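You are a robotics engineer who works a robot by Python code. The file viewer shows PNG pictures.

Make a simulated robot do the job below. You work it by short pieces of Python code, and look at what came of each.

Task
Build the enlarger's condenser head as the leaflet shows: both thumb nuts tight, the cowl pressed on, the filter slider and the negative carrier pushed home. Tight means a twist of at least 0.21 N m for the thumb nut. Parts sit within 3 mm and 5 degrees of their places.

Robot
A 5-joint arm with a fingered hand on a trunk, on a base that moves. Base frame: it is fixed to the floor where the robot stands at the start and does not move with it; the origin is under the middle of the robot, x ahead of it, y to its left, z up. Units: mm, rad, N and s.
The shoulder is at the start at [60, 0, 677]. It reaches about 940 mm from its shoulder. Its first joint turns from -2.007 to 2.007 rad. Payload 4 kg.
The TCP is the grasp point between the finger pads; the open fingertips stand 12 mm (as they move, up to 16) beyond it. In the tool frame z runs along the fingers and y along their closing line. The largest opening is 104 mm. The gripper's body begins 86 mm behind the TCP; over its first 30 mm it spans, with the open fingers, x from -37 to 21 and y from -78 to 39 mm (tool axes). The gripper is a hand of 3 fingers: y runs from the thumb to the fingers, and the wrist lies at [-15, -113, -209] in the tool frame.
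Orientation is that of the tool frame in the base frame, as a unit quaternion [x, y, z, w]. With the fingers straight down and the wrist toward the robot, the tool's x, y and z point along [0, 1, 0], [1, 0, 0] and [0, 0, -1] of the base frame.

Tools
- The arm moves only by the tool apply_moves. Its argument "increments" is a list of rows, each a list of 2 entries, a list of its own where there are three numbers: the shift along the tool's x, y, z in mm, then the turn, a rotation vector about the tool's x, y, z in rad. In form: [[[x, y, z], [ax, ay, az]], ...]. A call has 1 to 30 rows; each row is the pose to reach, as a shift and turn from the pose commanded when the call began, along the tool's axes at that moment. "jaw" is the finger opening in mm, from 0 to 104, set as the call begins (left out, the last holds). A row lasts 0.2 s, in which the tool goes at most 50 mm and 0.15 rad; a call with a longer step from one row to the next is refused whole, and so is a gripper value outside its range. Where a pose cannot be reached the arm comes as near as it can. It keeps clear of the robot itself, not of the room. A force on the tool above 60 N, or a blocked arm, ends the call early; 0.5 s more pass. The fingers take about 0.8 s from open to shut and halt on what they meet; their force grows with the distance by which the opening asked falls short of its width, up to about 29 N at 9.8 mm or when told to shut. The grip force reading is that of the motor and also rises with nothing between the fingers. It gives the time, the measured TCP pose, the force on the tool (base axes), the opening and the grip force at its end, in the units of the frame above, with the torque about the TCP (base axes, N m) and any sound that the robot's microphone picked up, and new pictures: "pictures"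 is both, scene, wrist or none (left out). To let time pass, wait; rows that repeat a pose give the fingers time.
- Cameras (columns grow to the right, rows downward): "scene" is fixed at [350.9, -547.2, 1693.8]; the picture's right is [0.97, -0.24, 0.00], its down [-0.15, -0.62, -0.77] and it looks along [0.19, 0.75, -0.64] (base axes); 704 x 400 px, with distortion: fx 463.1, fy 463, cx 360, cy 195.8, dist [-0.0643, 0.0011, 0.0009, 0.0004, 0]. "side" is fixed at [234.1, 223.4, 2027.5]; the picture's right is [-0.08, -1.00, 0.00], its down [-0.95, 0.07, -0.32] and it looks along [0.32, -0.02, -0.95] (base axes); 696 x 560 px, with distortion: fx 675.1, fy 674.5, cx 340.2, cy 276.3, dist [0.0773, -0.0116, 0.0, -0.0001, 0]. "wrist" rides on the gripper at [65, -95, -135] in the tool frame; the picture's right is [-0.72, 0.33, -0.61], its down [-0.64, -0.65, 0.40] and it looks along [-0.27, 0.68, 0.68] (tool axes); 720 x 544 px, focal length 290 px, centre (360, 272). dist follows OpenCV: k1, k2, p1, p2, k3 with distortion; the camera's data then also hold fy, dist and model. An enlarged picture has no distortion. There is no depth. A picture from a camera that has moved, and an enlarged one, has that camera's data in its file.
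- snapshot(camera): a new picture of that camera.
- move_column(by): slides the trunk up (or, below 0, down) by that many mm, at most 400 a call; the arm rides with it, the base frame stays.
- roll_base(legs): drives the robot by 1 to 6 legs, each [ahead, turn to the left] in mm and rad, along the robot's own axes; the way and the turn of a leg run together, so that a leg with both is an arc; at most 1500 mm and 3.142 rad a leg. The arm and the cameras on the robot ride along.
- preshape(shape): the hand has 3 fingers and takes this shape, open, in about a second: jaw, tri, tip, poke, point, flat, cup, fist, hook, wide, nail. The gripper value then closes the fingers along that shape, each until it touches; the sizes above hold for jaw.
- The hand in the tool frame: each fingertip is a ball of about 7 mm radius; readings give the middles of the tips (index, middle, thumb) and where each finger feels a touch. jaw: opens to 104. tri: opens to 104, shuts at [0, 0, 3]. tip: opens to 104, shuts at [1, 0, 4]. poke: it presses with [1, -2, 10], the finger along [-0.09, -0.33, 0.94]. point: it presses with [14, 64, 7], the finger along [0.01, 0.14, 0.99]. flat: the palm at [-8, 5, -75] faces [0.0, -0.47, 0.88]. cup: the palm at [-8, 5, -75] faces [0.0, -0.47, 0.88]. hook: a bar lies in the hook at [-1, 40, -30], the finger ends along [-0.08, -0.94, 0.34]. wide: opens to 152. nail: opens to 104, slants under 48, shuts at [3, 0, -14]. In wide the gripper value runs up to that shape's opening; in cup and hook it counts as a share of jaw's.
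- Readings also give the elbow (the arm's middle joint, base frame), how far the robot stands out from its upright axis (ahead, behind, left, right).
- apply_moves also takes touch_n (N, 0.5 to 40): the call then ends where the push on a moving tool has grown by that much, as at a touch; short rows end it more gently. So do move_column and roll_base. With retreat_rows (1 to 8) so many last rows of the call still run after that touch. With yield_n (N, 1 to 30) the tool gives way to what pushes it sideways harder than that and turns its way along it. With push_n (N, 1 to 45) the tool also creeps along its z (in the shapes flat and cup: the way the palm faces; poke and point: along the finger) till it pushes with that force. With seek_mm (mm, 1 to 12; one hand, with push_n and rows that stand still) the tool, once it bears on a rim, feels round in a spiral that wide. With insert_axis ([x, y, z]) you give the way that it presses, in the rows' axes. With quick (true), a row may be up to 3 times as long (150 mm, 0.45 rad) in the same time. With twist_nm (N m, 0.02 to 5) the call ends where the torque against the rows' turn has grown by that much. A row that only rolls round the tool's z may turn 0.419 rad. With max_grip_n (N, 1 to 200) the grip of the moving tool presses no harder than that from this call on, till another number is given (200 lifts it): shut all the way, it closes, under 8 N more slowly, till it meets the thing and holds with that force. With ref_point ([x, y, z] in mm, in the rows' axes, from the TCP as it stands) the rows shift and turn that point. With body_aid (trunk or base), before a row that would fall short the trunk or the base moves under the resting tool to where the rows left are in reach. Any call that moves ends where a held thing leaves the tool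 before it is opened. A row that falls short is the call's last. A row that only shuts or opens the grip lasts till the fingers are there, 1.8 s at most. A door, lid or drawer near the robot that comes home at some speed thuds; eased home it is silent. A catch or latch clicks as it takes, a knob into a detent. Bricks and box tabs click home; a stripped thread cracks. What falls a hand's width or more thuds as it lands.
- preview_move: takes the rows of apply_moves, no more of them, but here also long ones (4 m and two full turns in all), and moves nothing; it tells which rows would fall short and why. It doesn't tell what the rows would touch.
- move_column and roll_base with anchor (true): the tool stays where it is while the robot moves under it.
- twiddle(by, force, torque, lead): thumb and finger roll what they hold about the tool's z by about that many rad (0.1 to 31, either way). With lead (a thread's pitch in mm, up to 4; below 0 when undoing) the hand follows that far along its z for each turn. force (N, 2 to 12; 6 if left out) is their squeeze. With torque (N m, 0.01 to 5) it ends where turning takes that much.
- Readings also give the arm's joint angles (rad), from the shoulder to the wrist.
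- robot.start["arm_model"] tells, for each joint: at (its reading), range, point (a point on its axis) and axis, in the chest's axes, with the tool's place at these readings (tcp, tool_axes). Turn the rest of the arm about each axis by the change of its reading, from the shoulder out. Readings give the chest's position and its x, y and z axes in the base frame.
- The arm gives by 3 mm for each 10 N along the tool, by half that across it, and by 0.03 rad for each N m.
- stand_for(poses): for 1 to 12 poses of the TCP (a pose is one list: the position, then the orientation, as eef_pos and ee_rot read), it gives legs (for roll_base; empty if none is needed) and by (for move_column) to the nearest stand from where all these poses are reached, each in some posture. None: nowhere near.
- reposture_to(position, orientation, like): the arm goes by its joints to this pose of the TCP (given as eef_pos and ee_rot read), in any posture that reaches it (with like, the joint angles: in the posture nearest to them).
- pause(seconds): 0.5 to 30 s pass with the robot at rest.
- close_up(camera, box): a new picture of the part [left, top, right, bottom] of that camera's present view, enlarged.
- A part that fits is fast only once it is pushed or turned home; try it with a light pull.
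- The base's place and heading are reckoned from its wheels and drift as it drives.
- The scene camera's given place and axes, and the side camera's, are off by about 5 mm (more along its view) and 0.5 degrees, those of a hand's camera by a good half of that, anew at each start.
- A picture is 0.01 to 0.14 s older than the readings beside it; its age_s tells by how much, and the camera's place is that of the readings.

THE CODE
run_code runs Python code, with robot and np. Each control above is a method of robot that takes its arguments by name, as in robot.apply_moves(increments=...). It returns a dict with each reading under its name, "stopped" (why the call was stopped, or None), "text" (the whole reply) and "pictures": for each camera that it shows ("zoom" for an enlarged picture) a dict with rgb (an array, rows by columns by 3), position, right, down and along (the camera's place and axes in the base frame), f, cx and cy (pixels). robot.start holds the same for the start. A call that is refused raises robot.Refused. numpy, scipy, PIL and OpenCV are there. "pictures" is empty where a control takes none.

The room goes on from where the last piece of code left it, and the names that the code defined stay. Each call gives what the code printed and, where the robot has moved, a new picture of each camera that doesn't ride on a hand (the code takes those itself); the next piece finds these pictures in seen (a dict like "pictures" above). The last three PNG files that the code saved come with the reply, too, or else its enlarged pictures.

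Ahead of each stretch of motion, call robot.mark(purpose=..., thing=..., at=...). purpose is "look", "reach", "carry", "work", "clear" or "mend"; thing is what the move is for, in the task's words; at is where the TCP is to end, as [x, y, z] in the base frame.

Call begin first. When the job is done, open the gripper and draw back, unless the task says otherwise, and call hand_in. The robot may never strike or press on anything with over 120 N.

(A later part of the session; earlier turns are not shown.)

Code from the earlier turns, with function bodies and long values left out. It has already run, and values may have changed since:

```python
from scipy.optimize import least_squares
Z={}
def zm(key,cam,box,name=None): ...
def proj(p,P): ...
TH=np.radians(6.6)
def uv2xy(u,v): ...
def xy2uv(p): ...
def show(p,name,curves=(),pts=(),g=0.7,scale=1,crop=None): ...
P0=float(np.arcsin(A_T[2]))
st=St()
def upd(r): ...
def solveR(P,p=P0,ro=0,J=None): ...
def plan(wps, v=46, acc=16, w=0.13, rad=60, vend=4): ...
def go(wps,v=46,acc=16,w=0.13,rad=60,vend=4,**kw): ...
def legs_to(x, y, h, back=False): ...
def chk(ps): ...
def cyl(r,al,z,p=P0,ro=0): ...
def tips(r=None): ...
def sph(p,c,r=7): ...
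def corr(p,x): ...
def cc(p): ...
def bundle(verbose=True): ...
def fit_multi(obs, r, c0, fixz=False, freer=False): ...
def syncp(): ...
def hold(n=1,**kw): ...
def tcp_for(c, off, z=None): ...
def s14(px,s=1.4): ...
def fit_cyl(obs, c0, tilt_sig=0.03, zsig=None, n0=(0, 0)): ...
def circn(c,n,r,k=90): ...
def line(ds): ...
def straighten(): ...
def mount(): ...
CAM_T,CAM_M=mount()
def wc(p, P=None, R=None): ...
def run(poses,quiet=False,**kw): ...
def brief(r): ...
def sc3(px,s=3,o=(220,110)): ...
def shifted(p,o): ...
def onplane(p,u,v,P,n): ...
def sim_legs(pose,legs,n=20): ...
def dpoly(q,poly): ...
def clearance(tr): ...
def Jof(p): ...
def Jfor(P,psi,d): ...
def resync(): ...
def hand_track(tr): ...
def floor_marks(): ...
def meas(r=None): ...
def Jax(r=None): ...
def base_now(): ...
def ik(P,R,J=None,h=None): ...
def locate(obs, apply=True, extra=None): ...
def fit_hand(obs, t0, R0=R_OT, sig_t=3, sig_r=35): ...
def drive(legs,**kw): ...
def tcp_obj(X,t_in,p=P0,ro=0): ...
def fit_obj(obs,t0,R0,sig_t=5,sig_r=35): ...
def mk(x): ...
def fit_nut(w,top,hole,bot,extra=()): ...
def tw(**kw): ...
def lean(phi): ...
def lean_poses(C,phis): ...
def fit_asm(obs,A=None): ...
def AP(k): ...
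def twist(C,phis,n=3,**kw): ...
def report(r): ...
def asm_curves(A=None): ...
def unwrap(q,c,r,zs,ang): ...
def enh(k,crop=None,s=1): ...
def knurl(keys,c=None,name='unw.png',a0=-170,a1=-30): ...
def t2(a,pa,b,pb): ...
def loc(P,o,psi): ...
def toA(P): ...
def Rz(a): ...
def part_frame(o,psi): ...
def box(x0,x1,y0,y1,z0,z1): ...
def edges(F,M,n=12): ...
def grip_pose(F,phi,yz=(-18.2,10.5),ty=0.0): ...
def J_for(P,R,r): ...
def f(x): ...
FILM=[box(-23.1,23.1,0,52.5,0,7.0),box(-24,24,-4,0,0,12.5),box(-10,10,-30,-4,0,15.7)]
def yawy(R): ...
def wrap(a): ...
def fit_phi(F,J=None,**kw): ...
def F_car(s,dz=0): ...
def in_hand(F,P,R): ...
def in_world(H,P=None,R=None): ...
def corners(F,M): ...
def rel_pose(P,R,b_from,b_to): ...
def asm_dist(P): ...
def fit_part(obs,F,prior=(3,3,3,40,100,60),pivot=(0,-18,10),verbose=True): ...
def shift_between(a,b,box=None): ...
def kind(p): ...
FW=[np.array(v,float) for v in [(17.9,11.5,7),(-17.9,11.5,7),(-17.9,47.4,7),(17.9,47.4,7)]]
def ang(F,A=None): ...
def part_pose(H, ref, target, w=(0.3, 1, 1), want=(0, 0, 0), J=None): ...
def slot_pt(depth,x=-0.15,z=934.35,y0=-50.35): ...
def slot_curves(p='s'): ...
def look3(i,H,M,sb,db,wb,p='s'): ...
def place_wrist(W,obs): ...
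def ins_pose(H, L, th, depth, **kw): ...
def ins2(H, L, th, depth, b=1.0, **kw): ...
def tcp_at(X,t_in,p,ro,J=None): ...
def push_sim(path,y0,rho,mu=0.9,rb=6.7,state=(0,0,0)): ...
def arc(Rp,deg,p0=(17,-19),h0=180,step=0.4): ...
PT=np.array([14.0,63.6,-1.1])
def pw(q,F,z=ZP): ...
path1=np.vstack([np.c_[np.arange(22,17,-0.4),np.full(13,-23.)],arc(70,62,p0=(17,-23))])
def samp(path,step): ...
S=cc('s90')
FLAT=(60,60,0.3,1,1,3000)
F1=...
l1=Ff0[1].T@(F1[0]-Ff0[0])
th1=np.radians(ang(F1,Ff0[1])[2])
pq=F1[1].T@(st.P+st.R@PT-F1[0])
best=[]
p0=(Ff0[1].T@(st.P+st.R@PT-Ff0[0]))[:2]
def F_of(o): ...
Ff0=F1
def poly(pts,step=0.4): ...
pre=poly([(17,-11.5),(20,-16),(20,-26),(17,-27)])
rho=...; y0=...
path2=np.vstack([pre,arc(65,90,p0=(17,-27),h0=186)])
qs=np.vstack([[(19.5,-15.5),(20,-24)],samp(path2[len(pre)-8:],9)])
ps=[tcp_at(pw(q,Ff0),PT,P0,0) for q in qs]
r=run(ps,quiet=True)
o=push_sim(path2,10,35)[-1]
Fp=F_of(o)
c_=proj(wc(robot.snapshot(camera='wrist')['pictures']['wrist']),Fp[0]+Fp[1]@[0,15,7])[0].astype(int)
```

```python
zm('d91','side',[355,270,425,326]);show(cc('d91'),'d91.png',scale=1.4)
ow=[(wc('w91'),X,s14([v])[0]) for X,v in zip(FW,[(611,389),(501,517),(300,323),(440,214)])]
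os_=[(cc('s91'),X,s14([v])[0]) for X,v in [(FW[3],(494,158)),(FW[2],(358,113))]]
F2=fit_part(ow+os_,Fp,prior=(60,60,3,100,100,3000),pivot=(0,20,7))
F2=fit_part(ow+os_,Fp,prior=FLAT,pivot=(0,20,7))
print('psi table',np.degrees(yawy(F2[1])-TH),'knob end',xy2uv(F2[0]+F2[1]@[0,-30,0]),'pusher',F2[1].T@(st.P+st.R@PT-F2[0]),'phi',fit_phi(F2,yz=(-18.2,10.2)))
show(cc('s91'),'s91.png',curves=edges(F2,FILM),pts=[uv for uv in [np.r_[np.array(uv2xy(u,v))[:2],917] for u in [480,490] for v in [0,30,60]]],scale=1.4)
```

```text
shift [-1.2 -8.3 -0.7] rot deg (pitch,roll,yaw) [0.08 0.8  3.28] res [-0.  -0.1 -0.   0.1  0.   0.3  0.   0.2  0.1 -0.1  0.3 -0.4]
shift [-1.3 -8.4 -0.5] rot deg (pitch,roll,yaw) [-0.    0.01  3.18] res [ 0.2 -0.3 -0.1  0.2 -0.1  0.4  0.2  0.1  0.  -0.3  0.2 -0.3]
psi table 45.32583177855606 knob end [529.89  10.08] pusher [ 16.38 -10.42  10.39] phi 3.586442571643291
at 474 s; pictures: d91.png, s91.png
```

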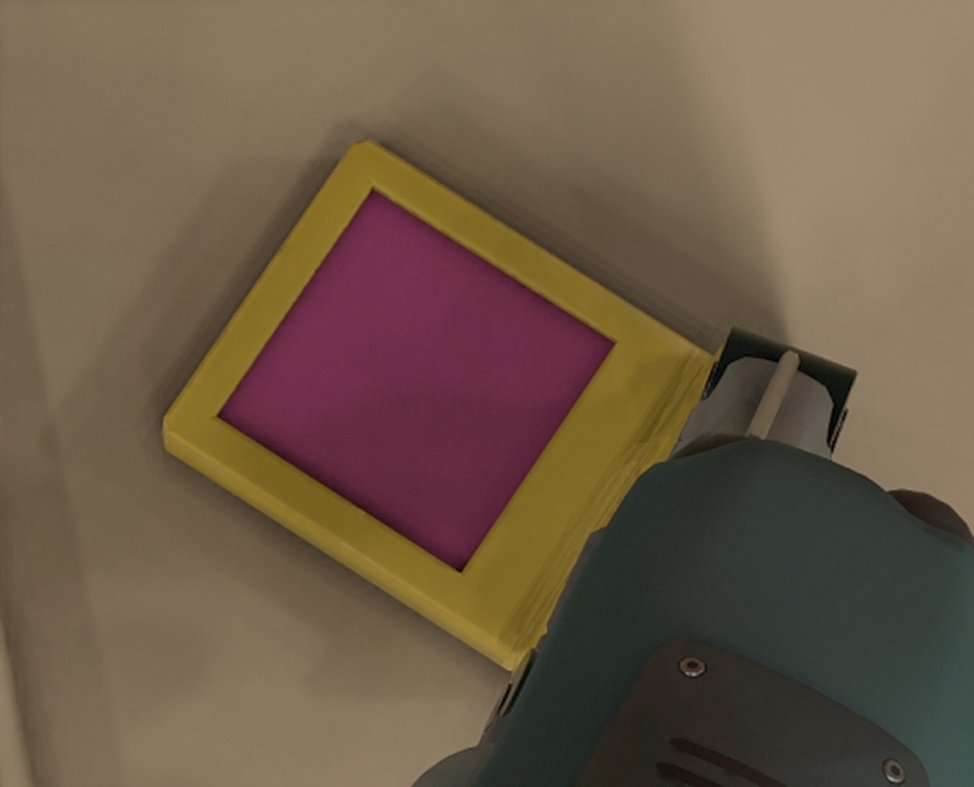

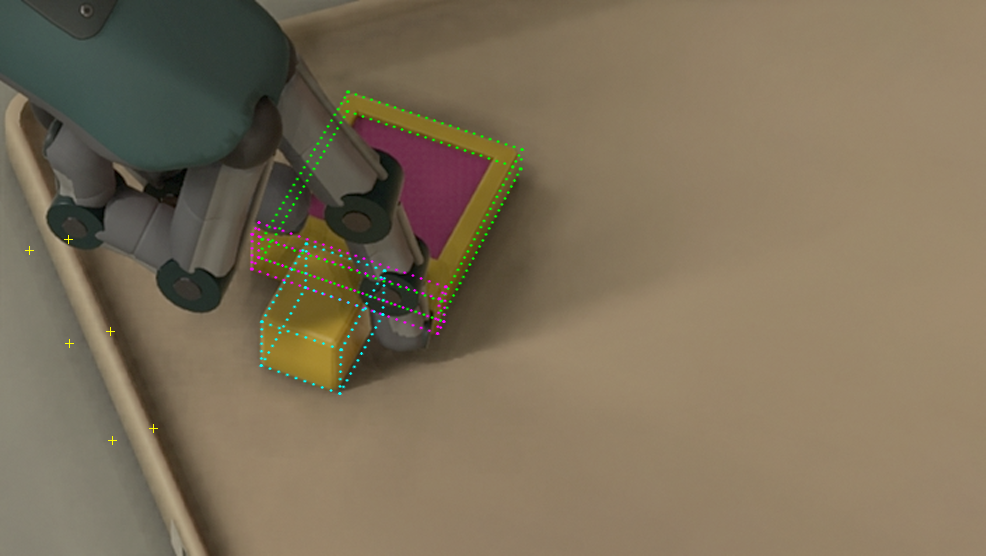

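```python
Ff0=F2
path3=arc(75,11.5,p0=(16.4,-10.4),h0=183)
o=push_sim(path3,10,35)[-1];Fp=F_of(o);php=fit_phi(Fp,yz=(-18.2,10.2));print(np.degrees(o[2]),php)
qs=samp(path3,6)
ps=[tcp_at(pw(q,Ff0),PT,P0,0) for q in qs]
Xe=pw(qs[-1],Ff0);back=Fp[1]@[1,-0.6,0]
Pg,Rg=grip_pose(Fp,php,yz=(-18.2,10.2))
ps+=[tcp_at(Xe+back*2+[0,0,1],PT,P0,0),tcp_at(Xe+back*4+[0,0,12],PT,P0,0)]
robot.mark(purpose='work',thing='filter slider',at=ps[len(qs)-1][0].tolist())
P_,R_=st.P,st.R;st.P,st.R=ps[-1]
rest=plan([list(ps[-1][0]+[0,0,22])+[P0,0],list(Pg+[0,0,48])+list(lean(np.radians(php)))],40,14,0.13,20,4);st.P,st.R=P_,R_
ps+=rest;chk(ps)
r=run(ps,quiet=True);report(r)
robot.mark(purpose='reach',thing='filter slider',at=Pg.tolist())
r=upd(robot.preshape(shape='jaw'));brief(r)
zm('s92','scene',[345,245,415,305]);show(cc('s92'),'s92.png',curves=edges(Fp,FILM),scale=1.4)
c_=proj(wc(robot.snapshot(camera='wrist')['pictures']['wrist']),Fp[0]+Fp[1]@[0,12,7])[0].astype(int);zm('w92','wrist',[int(c_[0]-100),int(c_[1]-76),int(c_[0]+100),int(c_[1]+76)]);show(wc('w92'),'w92.png',pts=[Fp[0]+Fp[1]@X for X in FW],scale=1.4)
```

```text
-9.590233001336198 10.953652351431218
n 12 qmin [-0.59  0.35  1.82  0.11 -0.  ] qmax [-0.58  0.41  2.    0.25  0.31] True
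stop None | F tool [ 1.1 -0.1 -0.1] Fw [0.7 0.8 0.3] | tq [0.01, -0.03, -0.01] | w 96.0 g 0.1 | yaw -48.0 d [ 0.4 -0.3  0.6]
     tips [[14.0, 62.5, -1.2], [-10.4, -7.0, -56.5], [17.7, 30.1, -27.6]] touch None []
time_s 478.1 | eef_pos [532.0, 119.1, 968.9] | ft_force [0.5, 0.8, 0.4] | torque [-0.03, 0.01, 0.02] | gripper_width 95.7 | grip_force 0.1 | fingertips [[6.3, 57.9, 2.4], [-10.7, 55.0, 6.0], [1.9, -55.4, 3.4]]
   > stops so far: 1
at 479 s; pictures: scene, side, s92.png, w92.png
```

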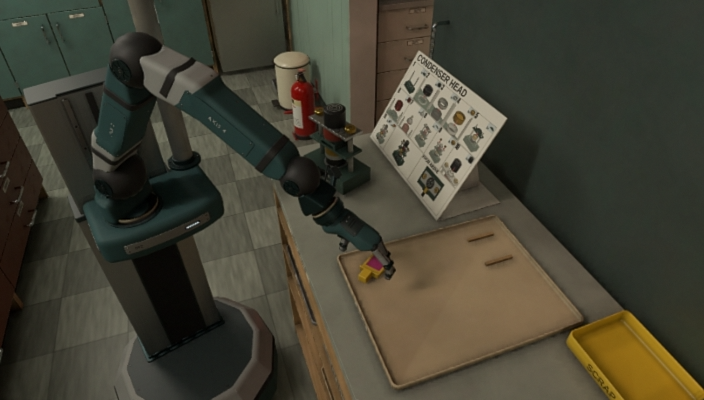

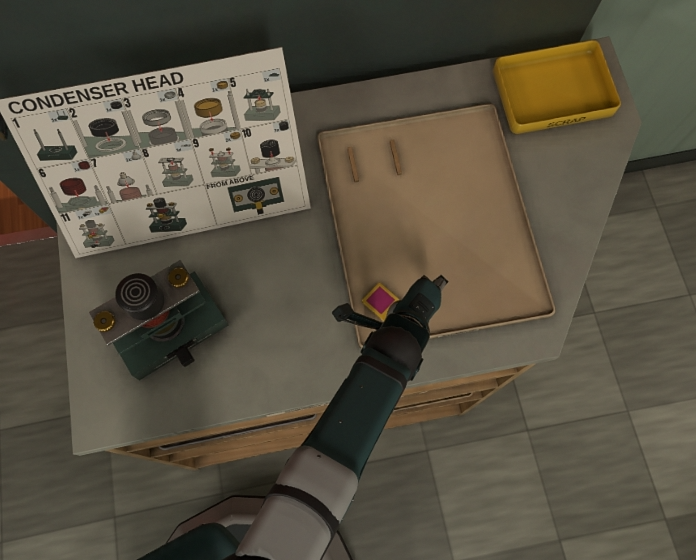

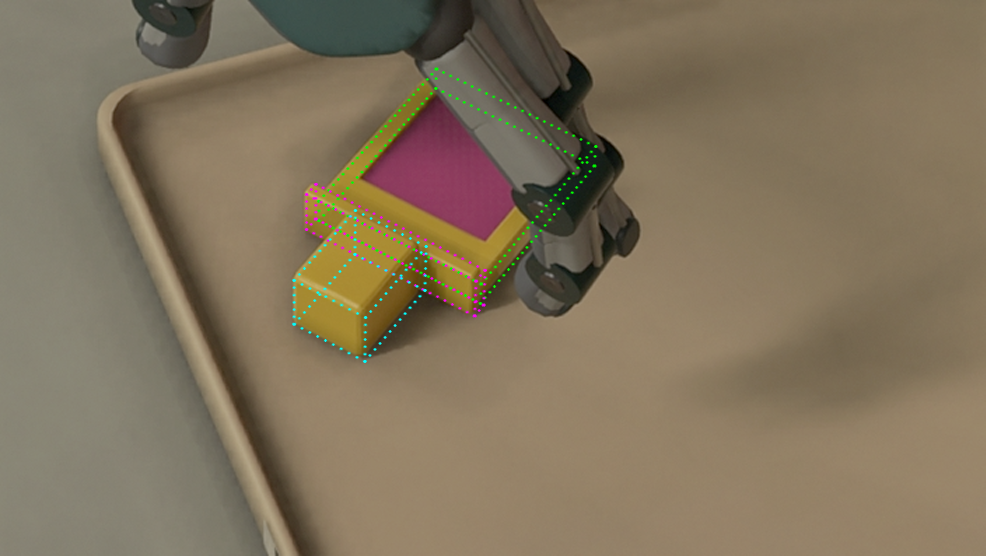

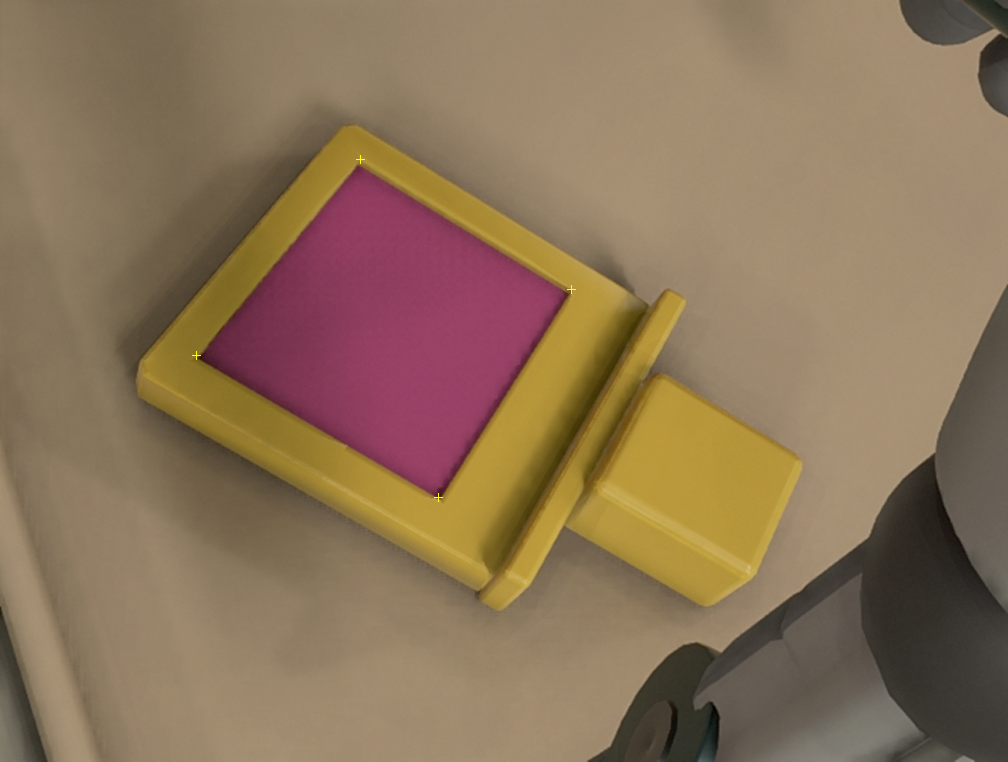

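```python
F3=fit_part([(wc('w92'),X,s14([v])[0]) for X,v in zip(FW,[(573,289),(440,501),(197,358),(360,160)])],Fp,prior=FLAT,pivot=(0,20,7))
YZ=(-18.3,10.0);ph=fit_phi(F3,yz=YZ);Pp,Rp=grip_pose(F3,ph,yz=YZ,ty=0.8);pl=lean(np.radians(ph));print(ph,Pp,F3[0])
zt=Rp[:,2]
ps=[Pp+[0,0,42]-zt*[1,1,0]*2,Pp+[0,0,32]-zt*[1,1,0]*5,Pp+[0,0,21]-zt*[1,1,0]*8]+[Pp-zt*h for h in [12,6,2,0]]
ps=[(P,solveR(P,*pl)) for P in ps]
robot.mark(purpose='reach',thing='filter slider',at=Pp.tolist())
r=run(ps,touch_n=3,jaw=32,quiet=True);report(r)
zm('w93','wrist',[245,275,405,415]);W=wc('w93');show(W,'w93.png',curves=edges(F3,FILM)+[sph(W,st.P+st.R@np.array(f),7) for f in st.r['fingertips']],scale=1.4)
zm('s93','scene',[345,255,395,300]);S=cc(Z['s93']);show(S,'s93.png',curves=edges(F3,FILM)+[sph(S,st.P+st.R@np.array(f),7) for f in st.r['fingertips']],scale=1.4)
```

```text
shift [-0.2 -0.3  0.1] rot deg (pitch,roll,yaw) [ 0.  -0.   0.3] res [-0.2  0.2  0.  -0.3  0.1 -0.   0.   0.1]
10.69719636390378 [522.7   94.64 920.3 ] [535.45 105.28 905.9 ]
stop None | F tool [-0.1  0.9 -1.1] Fw [ 0.4 -0.8  1.1] | tq [-0.01, 0.01, -0.03] | w 31.2 g 0.1 | yaw -47.3 d [ 0.7 -0.6  0.7]
     tips [[6.4, 22.1, 3.3], [-11.0, 22.9, 4.3], [-0.3, -24.2, 2.6]] touch None []
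at 481 s; pictures: scene, side, w93.png, s93.png
```

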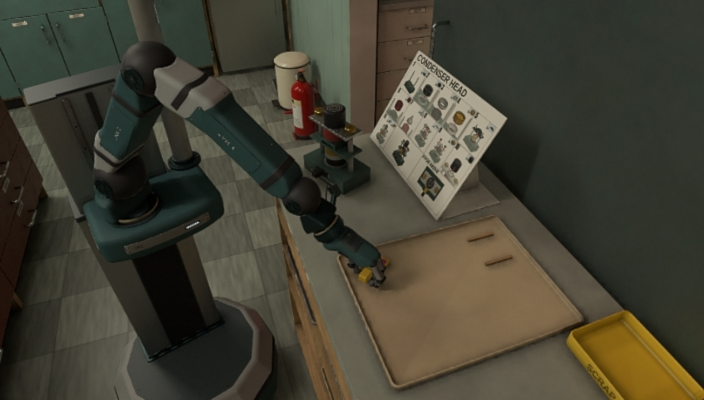

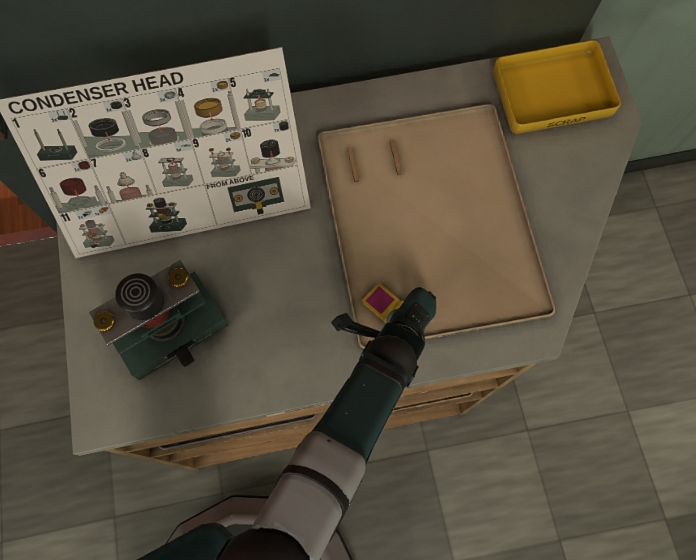

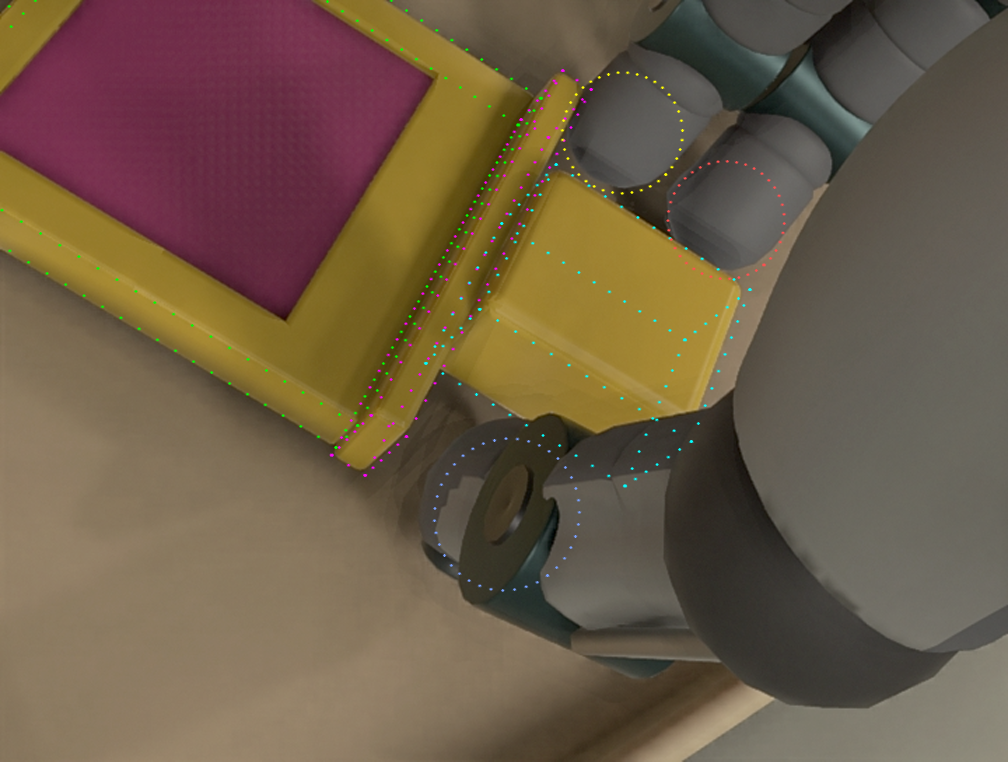

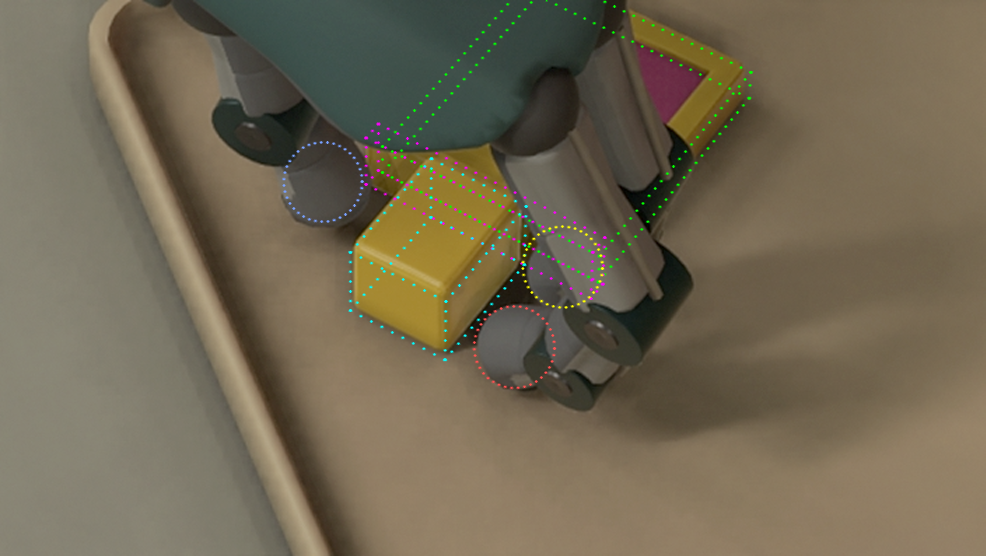

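```python
r=hold(4,jaw=0,max_grip_n=19,quiet=True);report(r)
zm('w94','wrist',[165,205,425,445]);P94,R94=st.P.copy(),st.R.copy()
Hf=in_hand(F3,st.P,st.R)
def F_fil(s,dz=0): return (AP([-1.1,-29.6-s,1010.2+dz]),st.A[1])
b0=base_now()
Pq,Rq=grip_pose(F_fil(26),13,yz=YZ);Jq,alq=J_for(Pq,Rq,620)
sQ=least_squares(lambda x:Jof(sim_legs(b0,[[-150,x[0]],[x[1],0]])[-1])-Jq[:2],[-0.5,-300]);legsQ=[[-150,float(sQ.x[0])],[float(sQ.x[1]),0]];trQ=sim_legs(b0,legsQ);bq=trQ[-1]
print(legsQ,xy2uv(Jq),np.degrees(bq[2]-TH),np.degrees(alq-bq[2]),clearance(trQ))
Pl=st.P+[0,0,100];Rl=solveR(Pl,*pl)
print([round(min(asm_dist(c) for c in corners(in_world(Hf,*rel_pose(Pl,Rl,b0,b)),FILM))) for b in trQ[::4]])
if all(r['touch']):
    robot.mark(purpose='carry',thing='filter slider',at=grip_pose(F_fil(62),12,yz=YZ)[0].tolist())
    r=run(plan([list(Pl)+list(pl)],40,11,0.13,20,4),quiet=True);report(r)
zm('w95','wrist',[165,205,425,445])
show(wc('w94',P94,R94),'w94.png',curves=edges(F3,FILM),scale=1.4);show(wc('w95'),'w95.png',curves=edges(in_world(Hf),FILM),scale=1.4)
```

```text
stop None | F tool [-0.2  0.1 -0.1] Fw [-0.1 -0.2  0.1] | tq [0.05, -0.04, 0.05] | w 15.2 g 19.3 | yaw -47.3 d [ 0.9 -0.4  0.5]
     tips [[4.6, 13.9, 4.9], [-10.7, 13.9, 2.7], [-0.4, -16.1, 2.9]] touch [[4.5, 9.3, 3.5], [-11.2, 10.0, 2.6], [0.1, -11.3, 3.3]] []
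[[-150, -0.5513934330094077], [-329.14517642516716, 0]] [115.4  861.72] -105.50319645429045 54.18591484923337 (365.12863244130125, 1158.430686011862)
[238, 271, 307, 344, 381, 395, 338, 284, 237, 197]
stop None | F tool [-0.8 -0.5  0.8] Fw [-0.8 -0.1 -0.9] | tq [0.02, 0.02, 0.0] | w 15.2 g 19.3 | yaw -47.4 d [ 0.4 -0.1 -0.1]
     tips [[4.6, 13.9, 4.9], [-10.7, 13.9, 2.7], [-0.4, -16.1, 2.9]] touch [[5.0, 9.0, 3.6], [-11.2, 8.9, 3.5], [0.3, -10.3, 2.7]] []
at 485 s; pictures: scene, side, w94.png, w95.png
```

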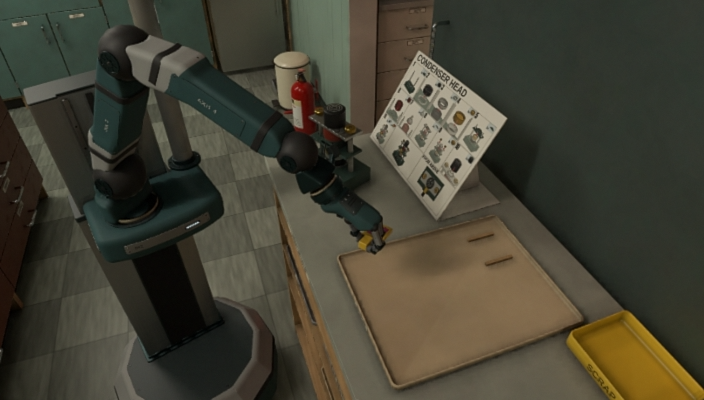

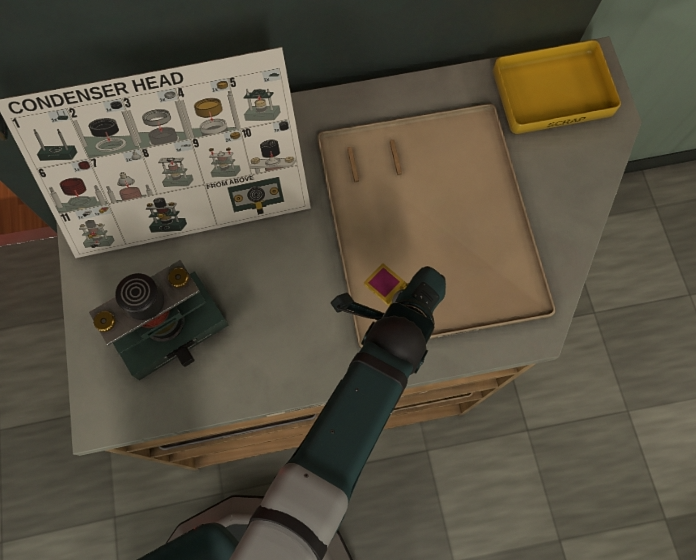

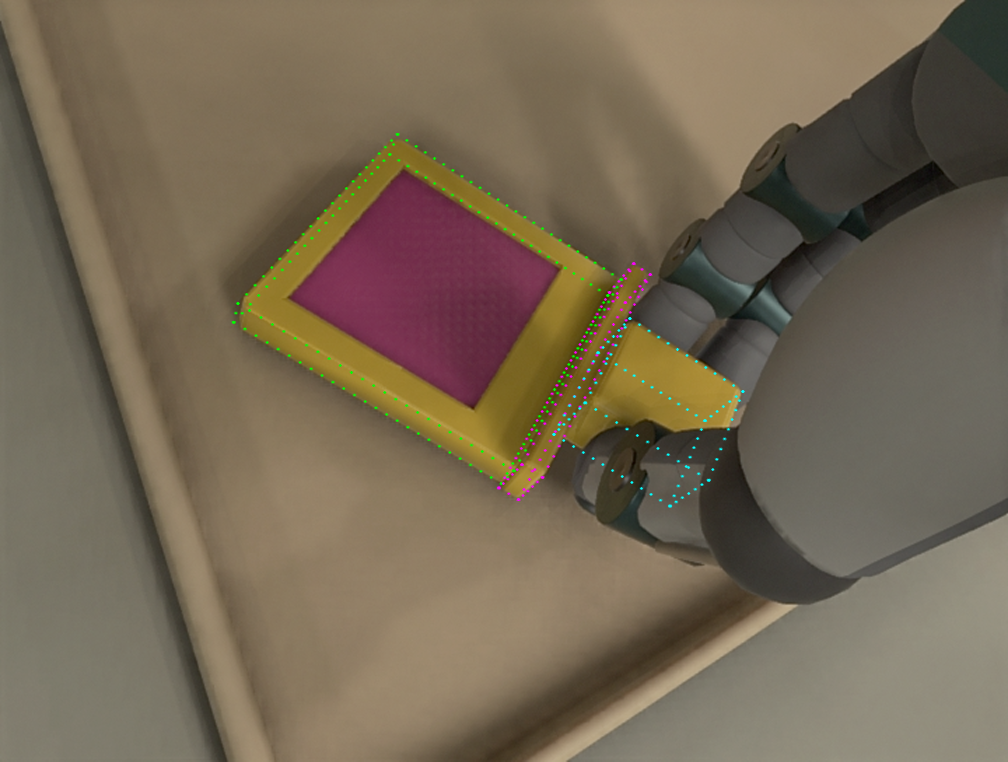

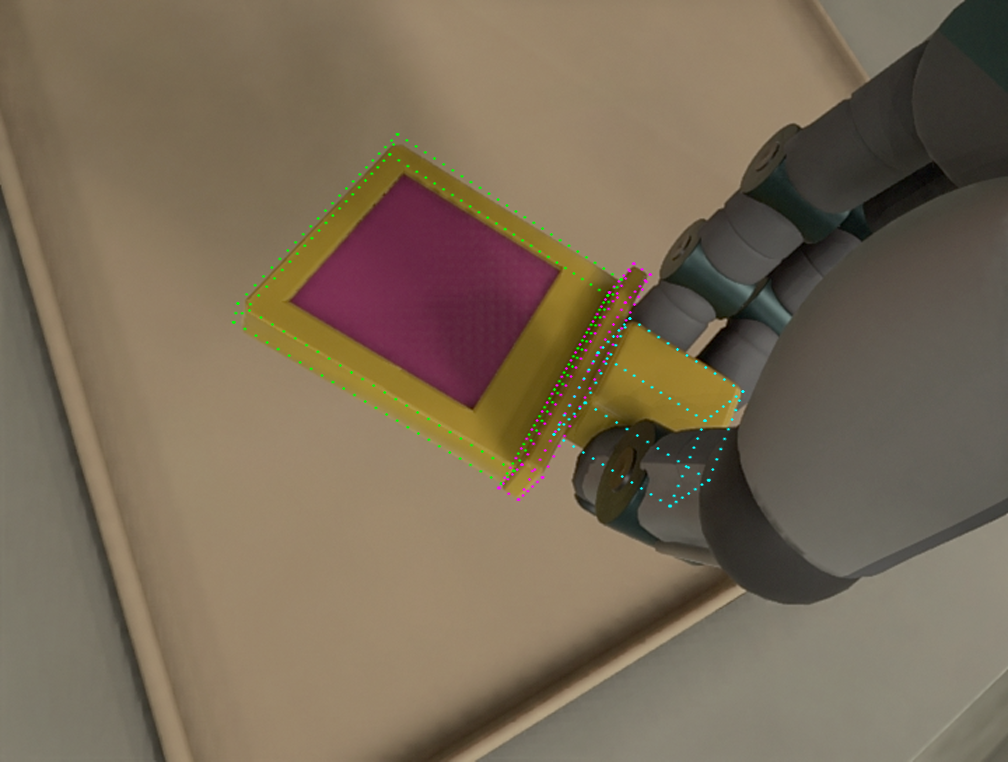

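```python
F4=fit_part([(wc('w95'),X,s14([v])[0]) for X,v in zip(FW,[(563,270),(474,410),(287,302),(404,172)])],in_world(Hf),prior=(0.7,0.7,0.7,50,30,30));Hf=in_hand(F4,st.P,st.R)
r=drive(legsQ);report(r)
Z['w96']=robot.snapshot(camera='wrist')['pictures']['wrist']
show(wc('w96'),'w96.png',curves=edges(in_world(Hf),FILM)+asm_curves()+slot_curves('g'),scale=1.4)
Fh=in_world(Hf)
for cam,key in [('scene','s96'),('side','d96')]:
    p=robot.snapshot(camera=cam)['pictures'][cam];c_=proj(p,Fh[0]+Fh[1]@[0,20,7])[0].astype(int);print(c_)
    h=32 if cam=='scene' else 45
    zm(key,cam,[int(c_[0]-h*1.3),int(max(0,c_[1]-h)),int(c_[0]+h*1.3),int(min(559,c_[1]+h))]);show(cc(key),key+'.png',pts=[Fh[0]+Fh[1]@X for X in FW],scale=1.4)
```

```text
shift [ 0.3 -0.3  0.3] rot deg (pitch,roll,yaw) [-1.78  1.43  0.11] res [-0.2 -0.1 -0.1  0.2  0.1 -0.   0.1 -0. ]
time_s 488.6 | eef_pos [291.7, 360.3, 1022.0] | ft_force [0.6, -0.5, -0.2] | torque [-0.01, -0.01, -0.01] | gripper_width 14.9 | grip_force 18.6 | fingertips [[4.6, 13.9, 4.9], [-11.3, 14.1, 4.8], [-1.1, -15.0, 2.7]] | touch [[4.9, 9.3, 3.7], [-10.6, 10.2, 4.5], [-1.5, -9.7, 3.0]]
   > stops so far: 1
base uv [129.54 918.3 ] -105.22681217793657 meas-cmd [ 0.49 -1.12  1.7 ] [-0.26 -0.06 -0.05]
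stop None | F tool [0.4 0.6 0.3] Fw [ 0.6 -0.5 -0.2] | tq [-0.01, -0.01, -0.01] | w 14.9 g 18.6 | yaw -78.7 d [ 0.5 -1.1  1.7]
     tips [[4.6, 13.9, 4.9], [-11.3, 14.1, 4.8], [-1.1, -15.0, 2.7]] touch [[4.9, 9.3, 3.7], [-10.6, 10.2, 4.5], [-1.5, -9.7, 3.0]] []
[258 184]
[249 444]
at 489 s; pictures: scene, side, w96.png, s96.png, d96.png
```

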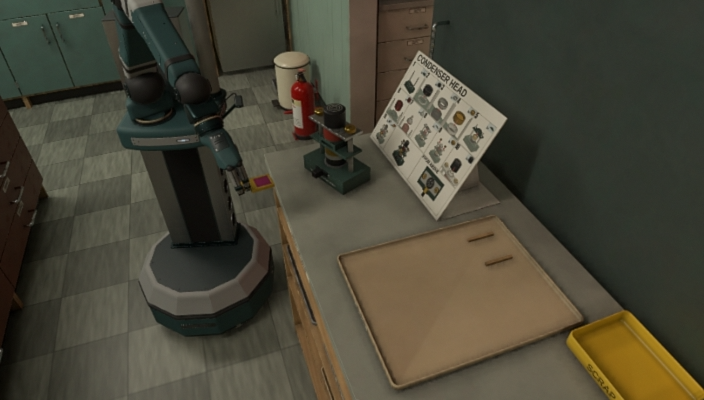

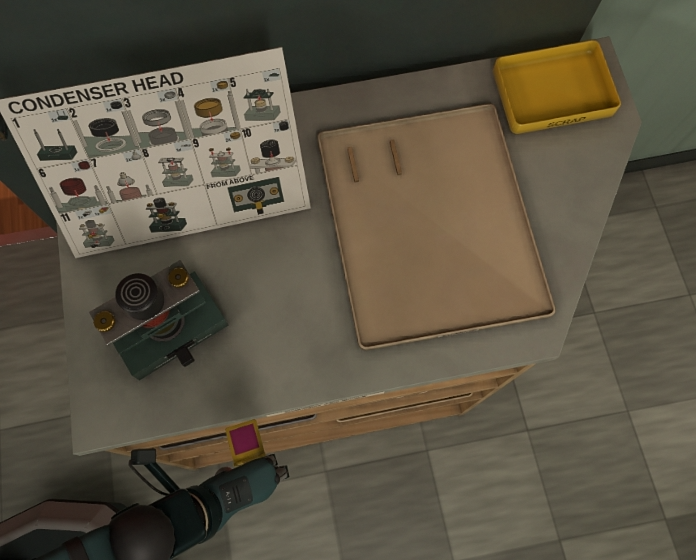

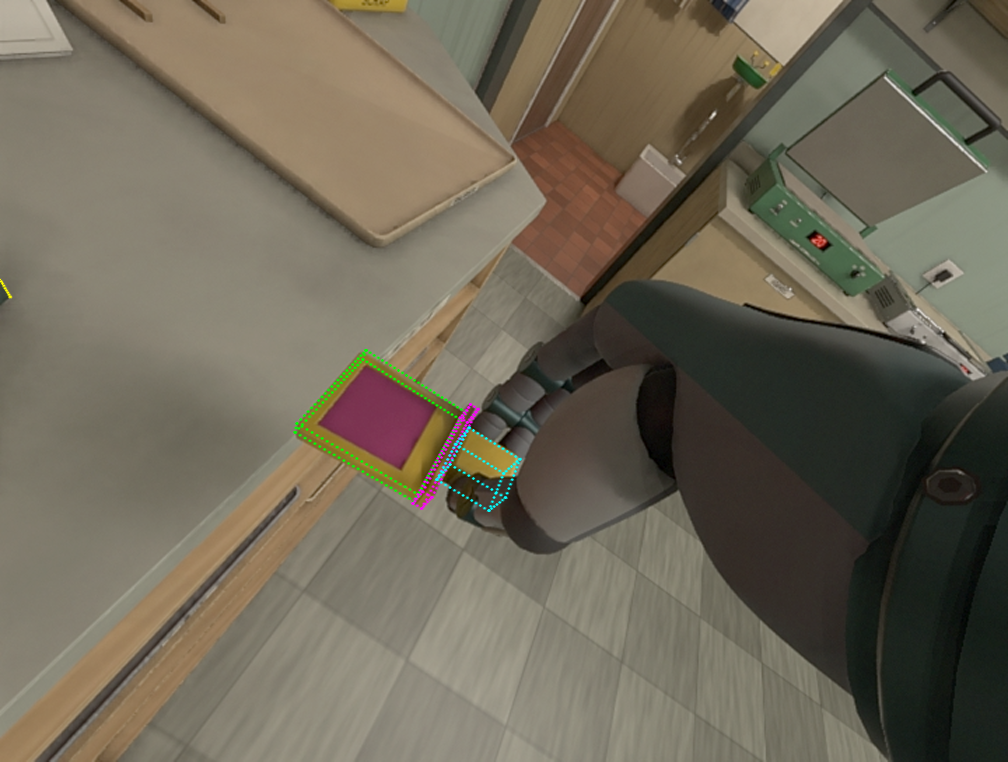

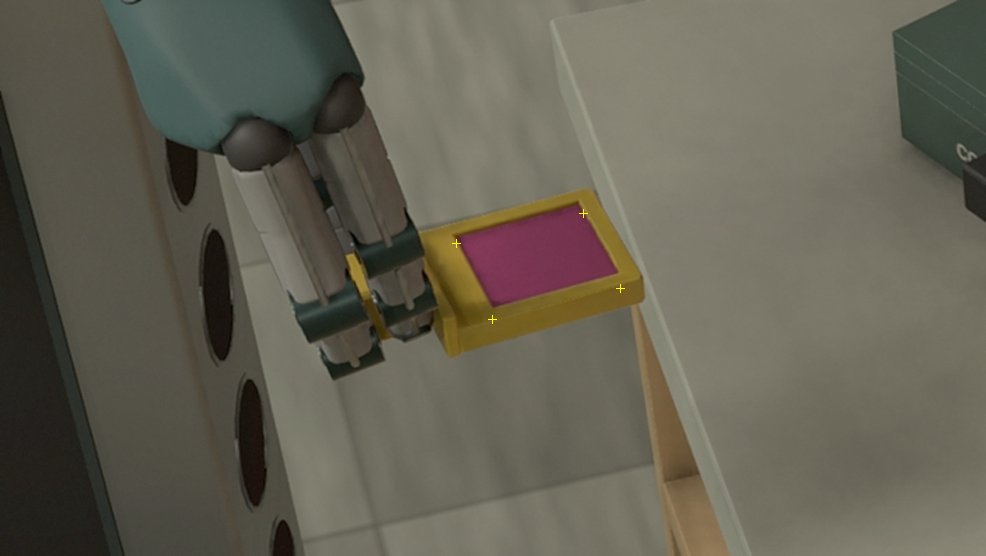

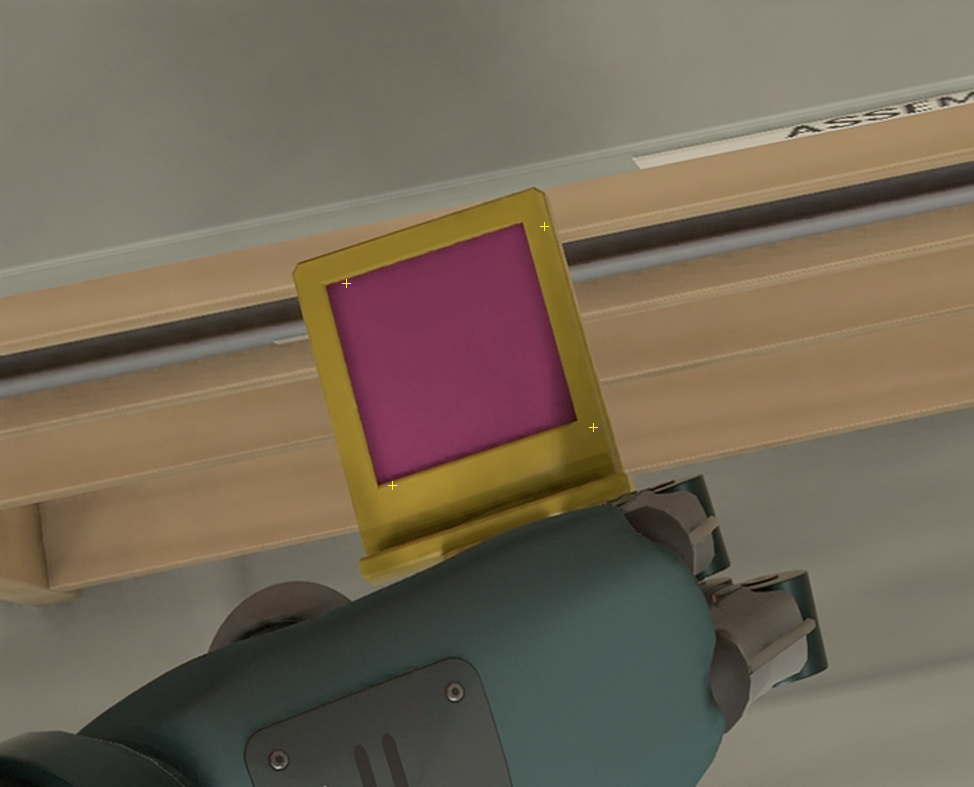

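```python
o_=[(cc('s96'),X,s14([v])[0]) for X,v in zip(FW,[(493,308),(453,235),(580,202),(619,272)])]+[(cc('d96'),X,s14([v])[0]) for X,v in zip(FW,[(577,421),(377,486),(325,285),(524,222)])]
F5=fit_part(o_,Fh,prior=(10,10,3,30,30,40),pivot=(0,-18,10))
dP=(F5[0]+F5[1]@[0,-18,10])-(Fh[0]+Fh[1]@[0,-18,10]);print(dP)
st.G=(st.G[0],st.G[1]+dP*[1,1,0]);st.P=st.P+dP;Hf=in_hand(F5,st.P,st.R)
GS=dict(x=-1.1,z=1013.75,y0=-29.6)
for dd in [-10,0,26,52.5]:
    P,R,x,a=part_pose(Hf,[0,52.5,3.5],slot_pt(dd,**GS));print(dd,np.round(toA(P),1),np.round(np.degrees(x),1),np.round(a,1),ik(P,R))
for nm,q in [('cam',CAM_T),('body',[21,39,-86]),('body',[21,-78,-86]),('thenar',[24,-30,-50]),('index',[14,25,-30])]: print(nm,np.round(toA(P+R@np.array(q,float))))
P1,R1,x1,a=part_pose(Hf,[0,52.5,3.5],slot_pt(-11,**GS));P2,R2,x2,a=part_pose(Hf,[0,52.5,3.5],slot_pt(-50,**GS))
robot.mark(purpose='carry',thing='filter slider',at=P1.tolist())
ps=plan([list(P2)+list(x2),list(P1)+list(x1)],36,9,0.13,30,3);chk(ps)
r=run(ps,quiet=True);report(r)
look3(97,Hf,FILM,[300,132,350,160],[135,305,195,355],[150,215,330,351],p='g')
```

```text
shift [-1.6  0.7  1. ] rot deg (pitch,roll,yaw) [ 0.96 -1.15  1.51] res [-0.  -0.1  0.5 -0.  -0.1 -0.1  0.3  0.1 -0.   0.2  0.1  0.   0.1  0.  -0.2  0.1]
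[0.43 1.74 1.01]
-10 [  -2.1 -108.4 1024. ] [51.1 19.1] [0.3 0.  0. ] [-0.89  0.36  1.71  0.39  0.33]
0 [  -2.1  -98.6 1023.2] [51.  20.1] [1.  0.  0.1] [-0.9   0.37  1.7   0.39  0.35]
26 [  -1.9  -72.8 1021.1] [50.6 22.8] [2.7 0.1 0.2] [-0.94  0.39  1.69  0.38  0.4 ]
52.5 [  -1.7  -46.5 1019. ] [50.1 25.4] [4.5 0.1 0.3] [-0.98  0.41  1.66  0.37  0.44]
cam [ -96.  -20. 1167.]
body [  37.  -51. 1107.]
body [ -80.  -48. 1107.]
thenar [ -32.  -37. 1074.]
index [  23.  -42. 1052.]
n 10 qmin [-0.89  0.32  1.71  0.38  0.27] qmax [-0.6   0.36  1.77  0.4   0.33] True
stop None | F tool [0.1 0.3 0.8] Fw [ 0.4 -0.1 -0.8] | tq [0.0, 0.01, -0.01] | w 14.2 g 18.9 | yaw -62.8 d [-0.8 -0.9 -0.2]
     tips [[4.6, 13.9, 4.9], [-11.3, 14.1, 4.8], [0.7, -14.2, 3.9]] touch [[4.7, 9.3, 4.3], [-11.1, 8.6, 3.3], [-0.3, -10.7, 2.9]] []
at 492 s; pictures: scene, side, s97.png, d97.png, w97.png
```

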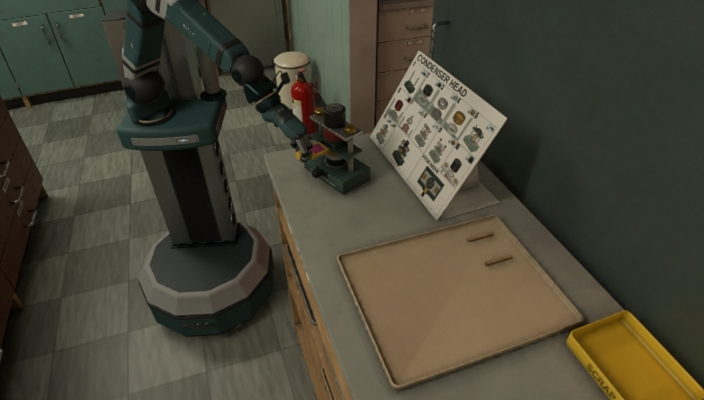

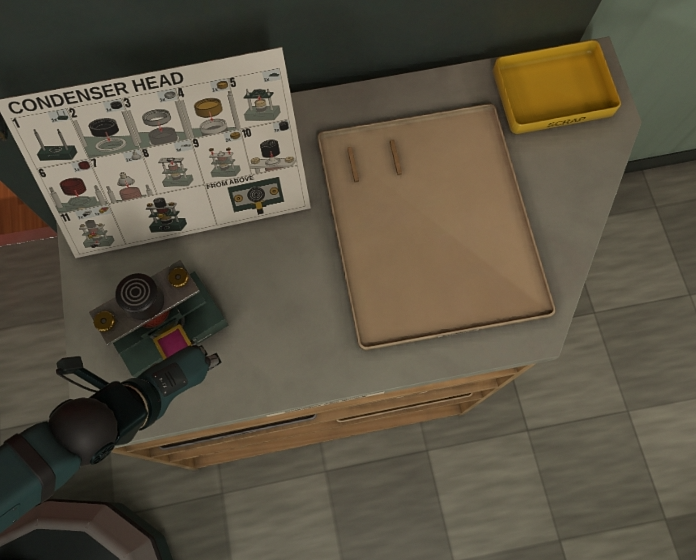

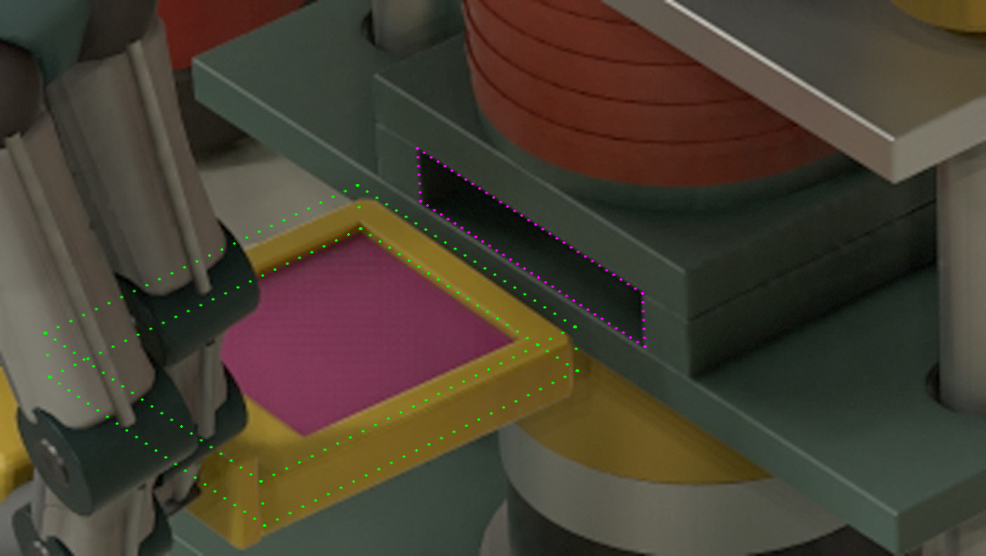

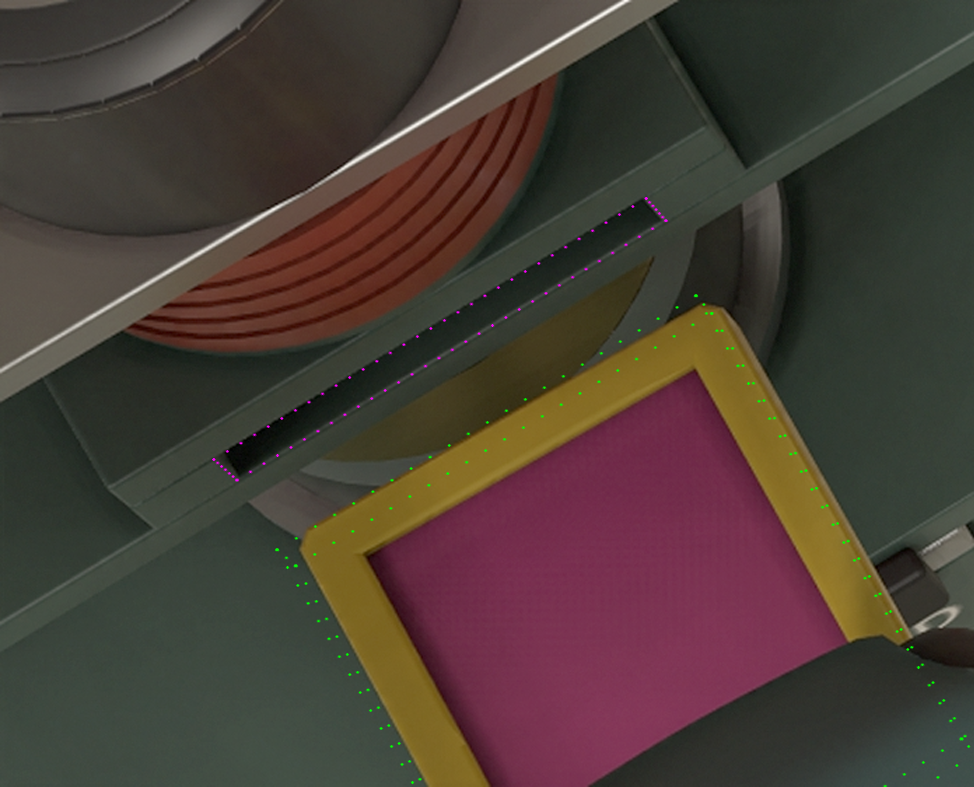

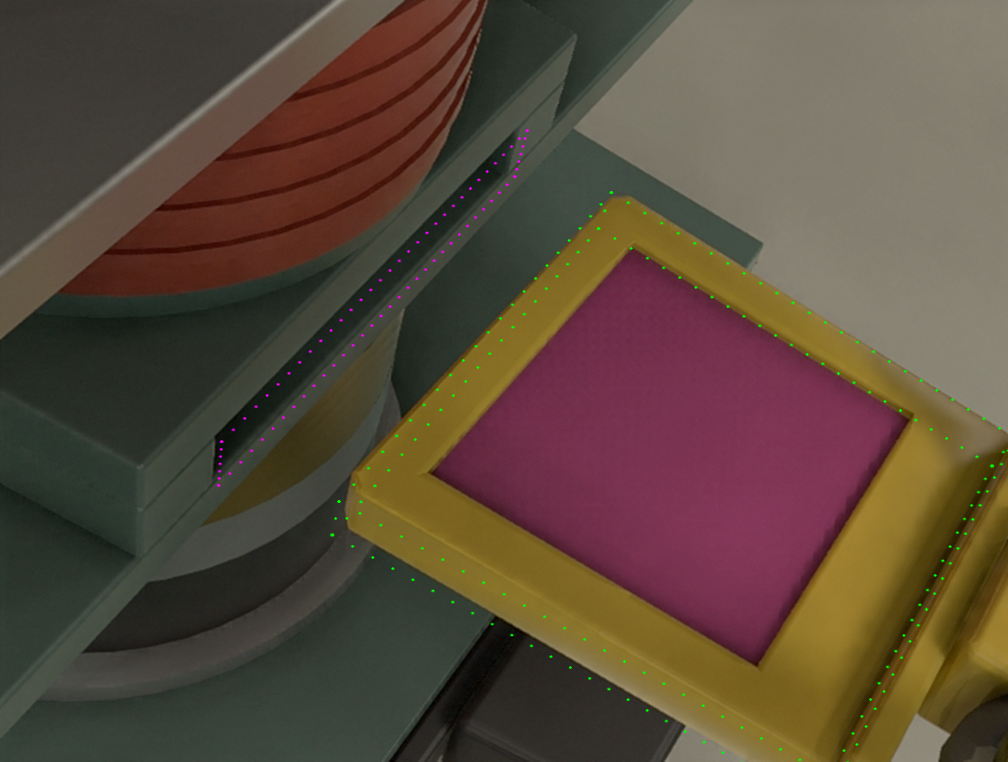

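```python
W=place_wrist(wc('w97'),[(AP(k),s14([v])[0]) for k,v in {'gTL':(215,435),'gBL':(213,481),'gTR':(516,131),'gBR':(509,170)}.items()])
S,D=cc('s97'),cc('d97')
oS=[(S,FW[k],s14([v])[0]) for k,v in {3:(519,340),2:(362,225),0:(303,437)}.items()]
oD=[(D,FW[k],s14([v])[0]) for k,v in {3:(697,368),2:(363,555)}.items()]
oW=[(W,FW[k],s14([v])[0]) for k,v in {0:(915,413),1:(759,668),2:(427,473),3:(634,243)}.items()]
for nm,o in [('SD',oS+oD),('SW',oS+oW),('all',oS+oD+oW)]:
    Fj=fit_part(o,in_world(Hf),prior=(5,5,5,25,25,25),pivot=(0,30,7));print(nm,'tip',np.round(toA(Fj[0]+Fj[1]@[0,52.5,3.5]),2),np.round(ang(Fj),2))
FILM[0]=box(-23.1,23.1,0,52.5,-0.7,7.0)
for q,nm in [(S,'s'),(D,'d'),(W,'w')]: show(q,f'{nm}97.png',curves=edges(Fj,FILM[:1])+slot_curves('g'),scale=1.4)
```

```text
wrist [ 1.4  0.3 -1.4 -0.7  0.1  0.6] [-0.   0.1 -0.1 -0.2  0.4 -0.4 -0.3  0.5]
shift [ 0.9 -0.3 -0.9] rot deg (pitch,roll,yaw) [-0.75  0.2  -2.01] res [ 0.4 -0.1 -0.1 -0.  -0.1  0.1 -0.2  0.   0.2 -0. ]
SD tip [   0.62  -40.94 1012.57] [-0.49  0.21 -1.99]
shift [ 1.4 -0.8 -0.4] rot deg (pitch,roll,yaw) [-1.07  0.18 -1.43] res [ 0.3 -0.1 -0.6  0.  -0.1 -0.  -0.3  0.1 -0.4 -0.4  0.4  0.1  0.2  0. ]
SW tip [   0.81  -41.47 1012.9 ] [-0.81  0.19 -1.41]
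shift [ 1.3 -0.7 -0.4] rot deg (pitch,roll,yaw) [-1.02  0.25 -1.54] res [ 0.3 -0.2 -0.5 -0.1 -0.1 -0.1  0.   0.1  0.5  0.2 -0.5  0.1 -0.6 -0.4  0.2  0.   0.   0. ]
all tip [   0.77  -41.35 1012.91] [-0.76  0.26 -1.52]
at 492 s; pictures: s97.png, d97.png, w97.png
```

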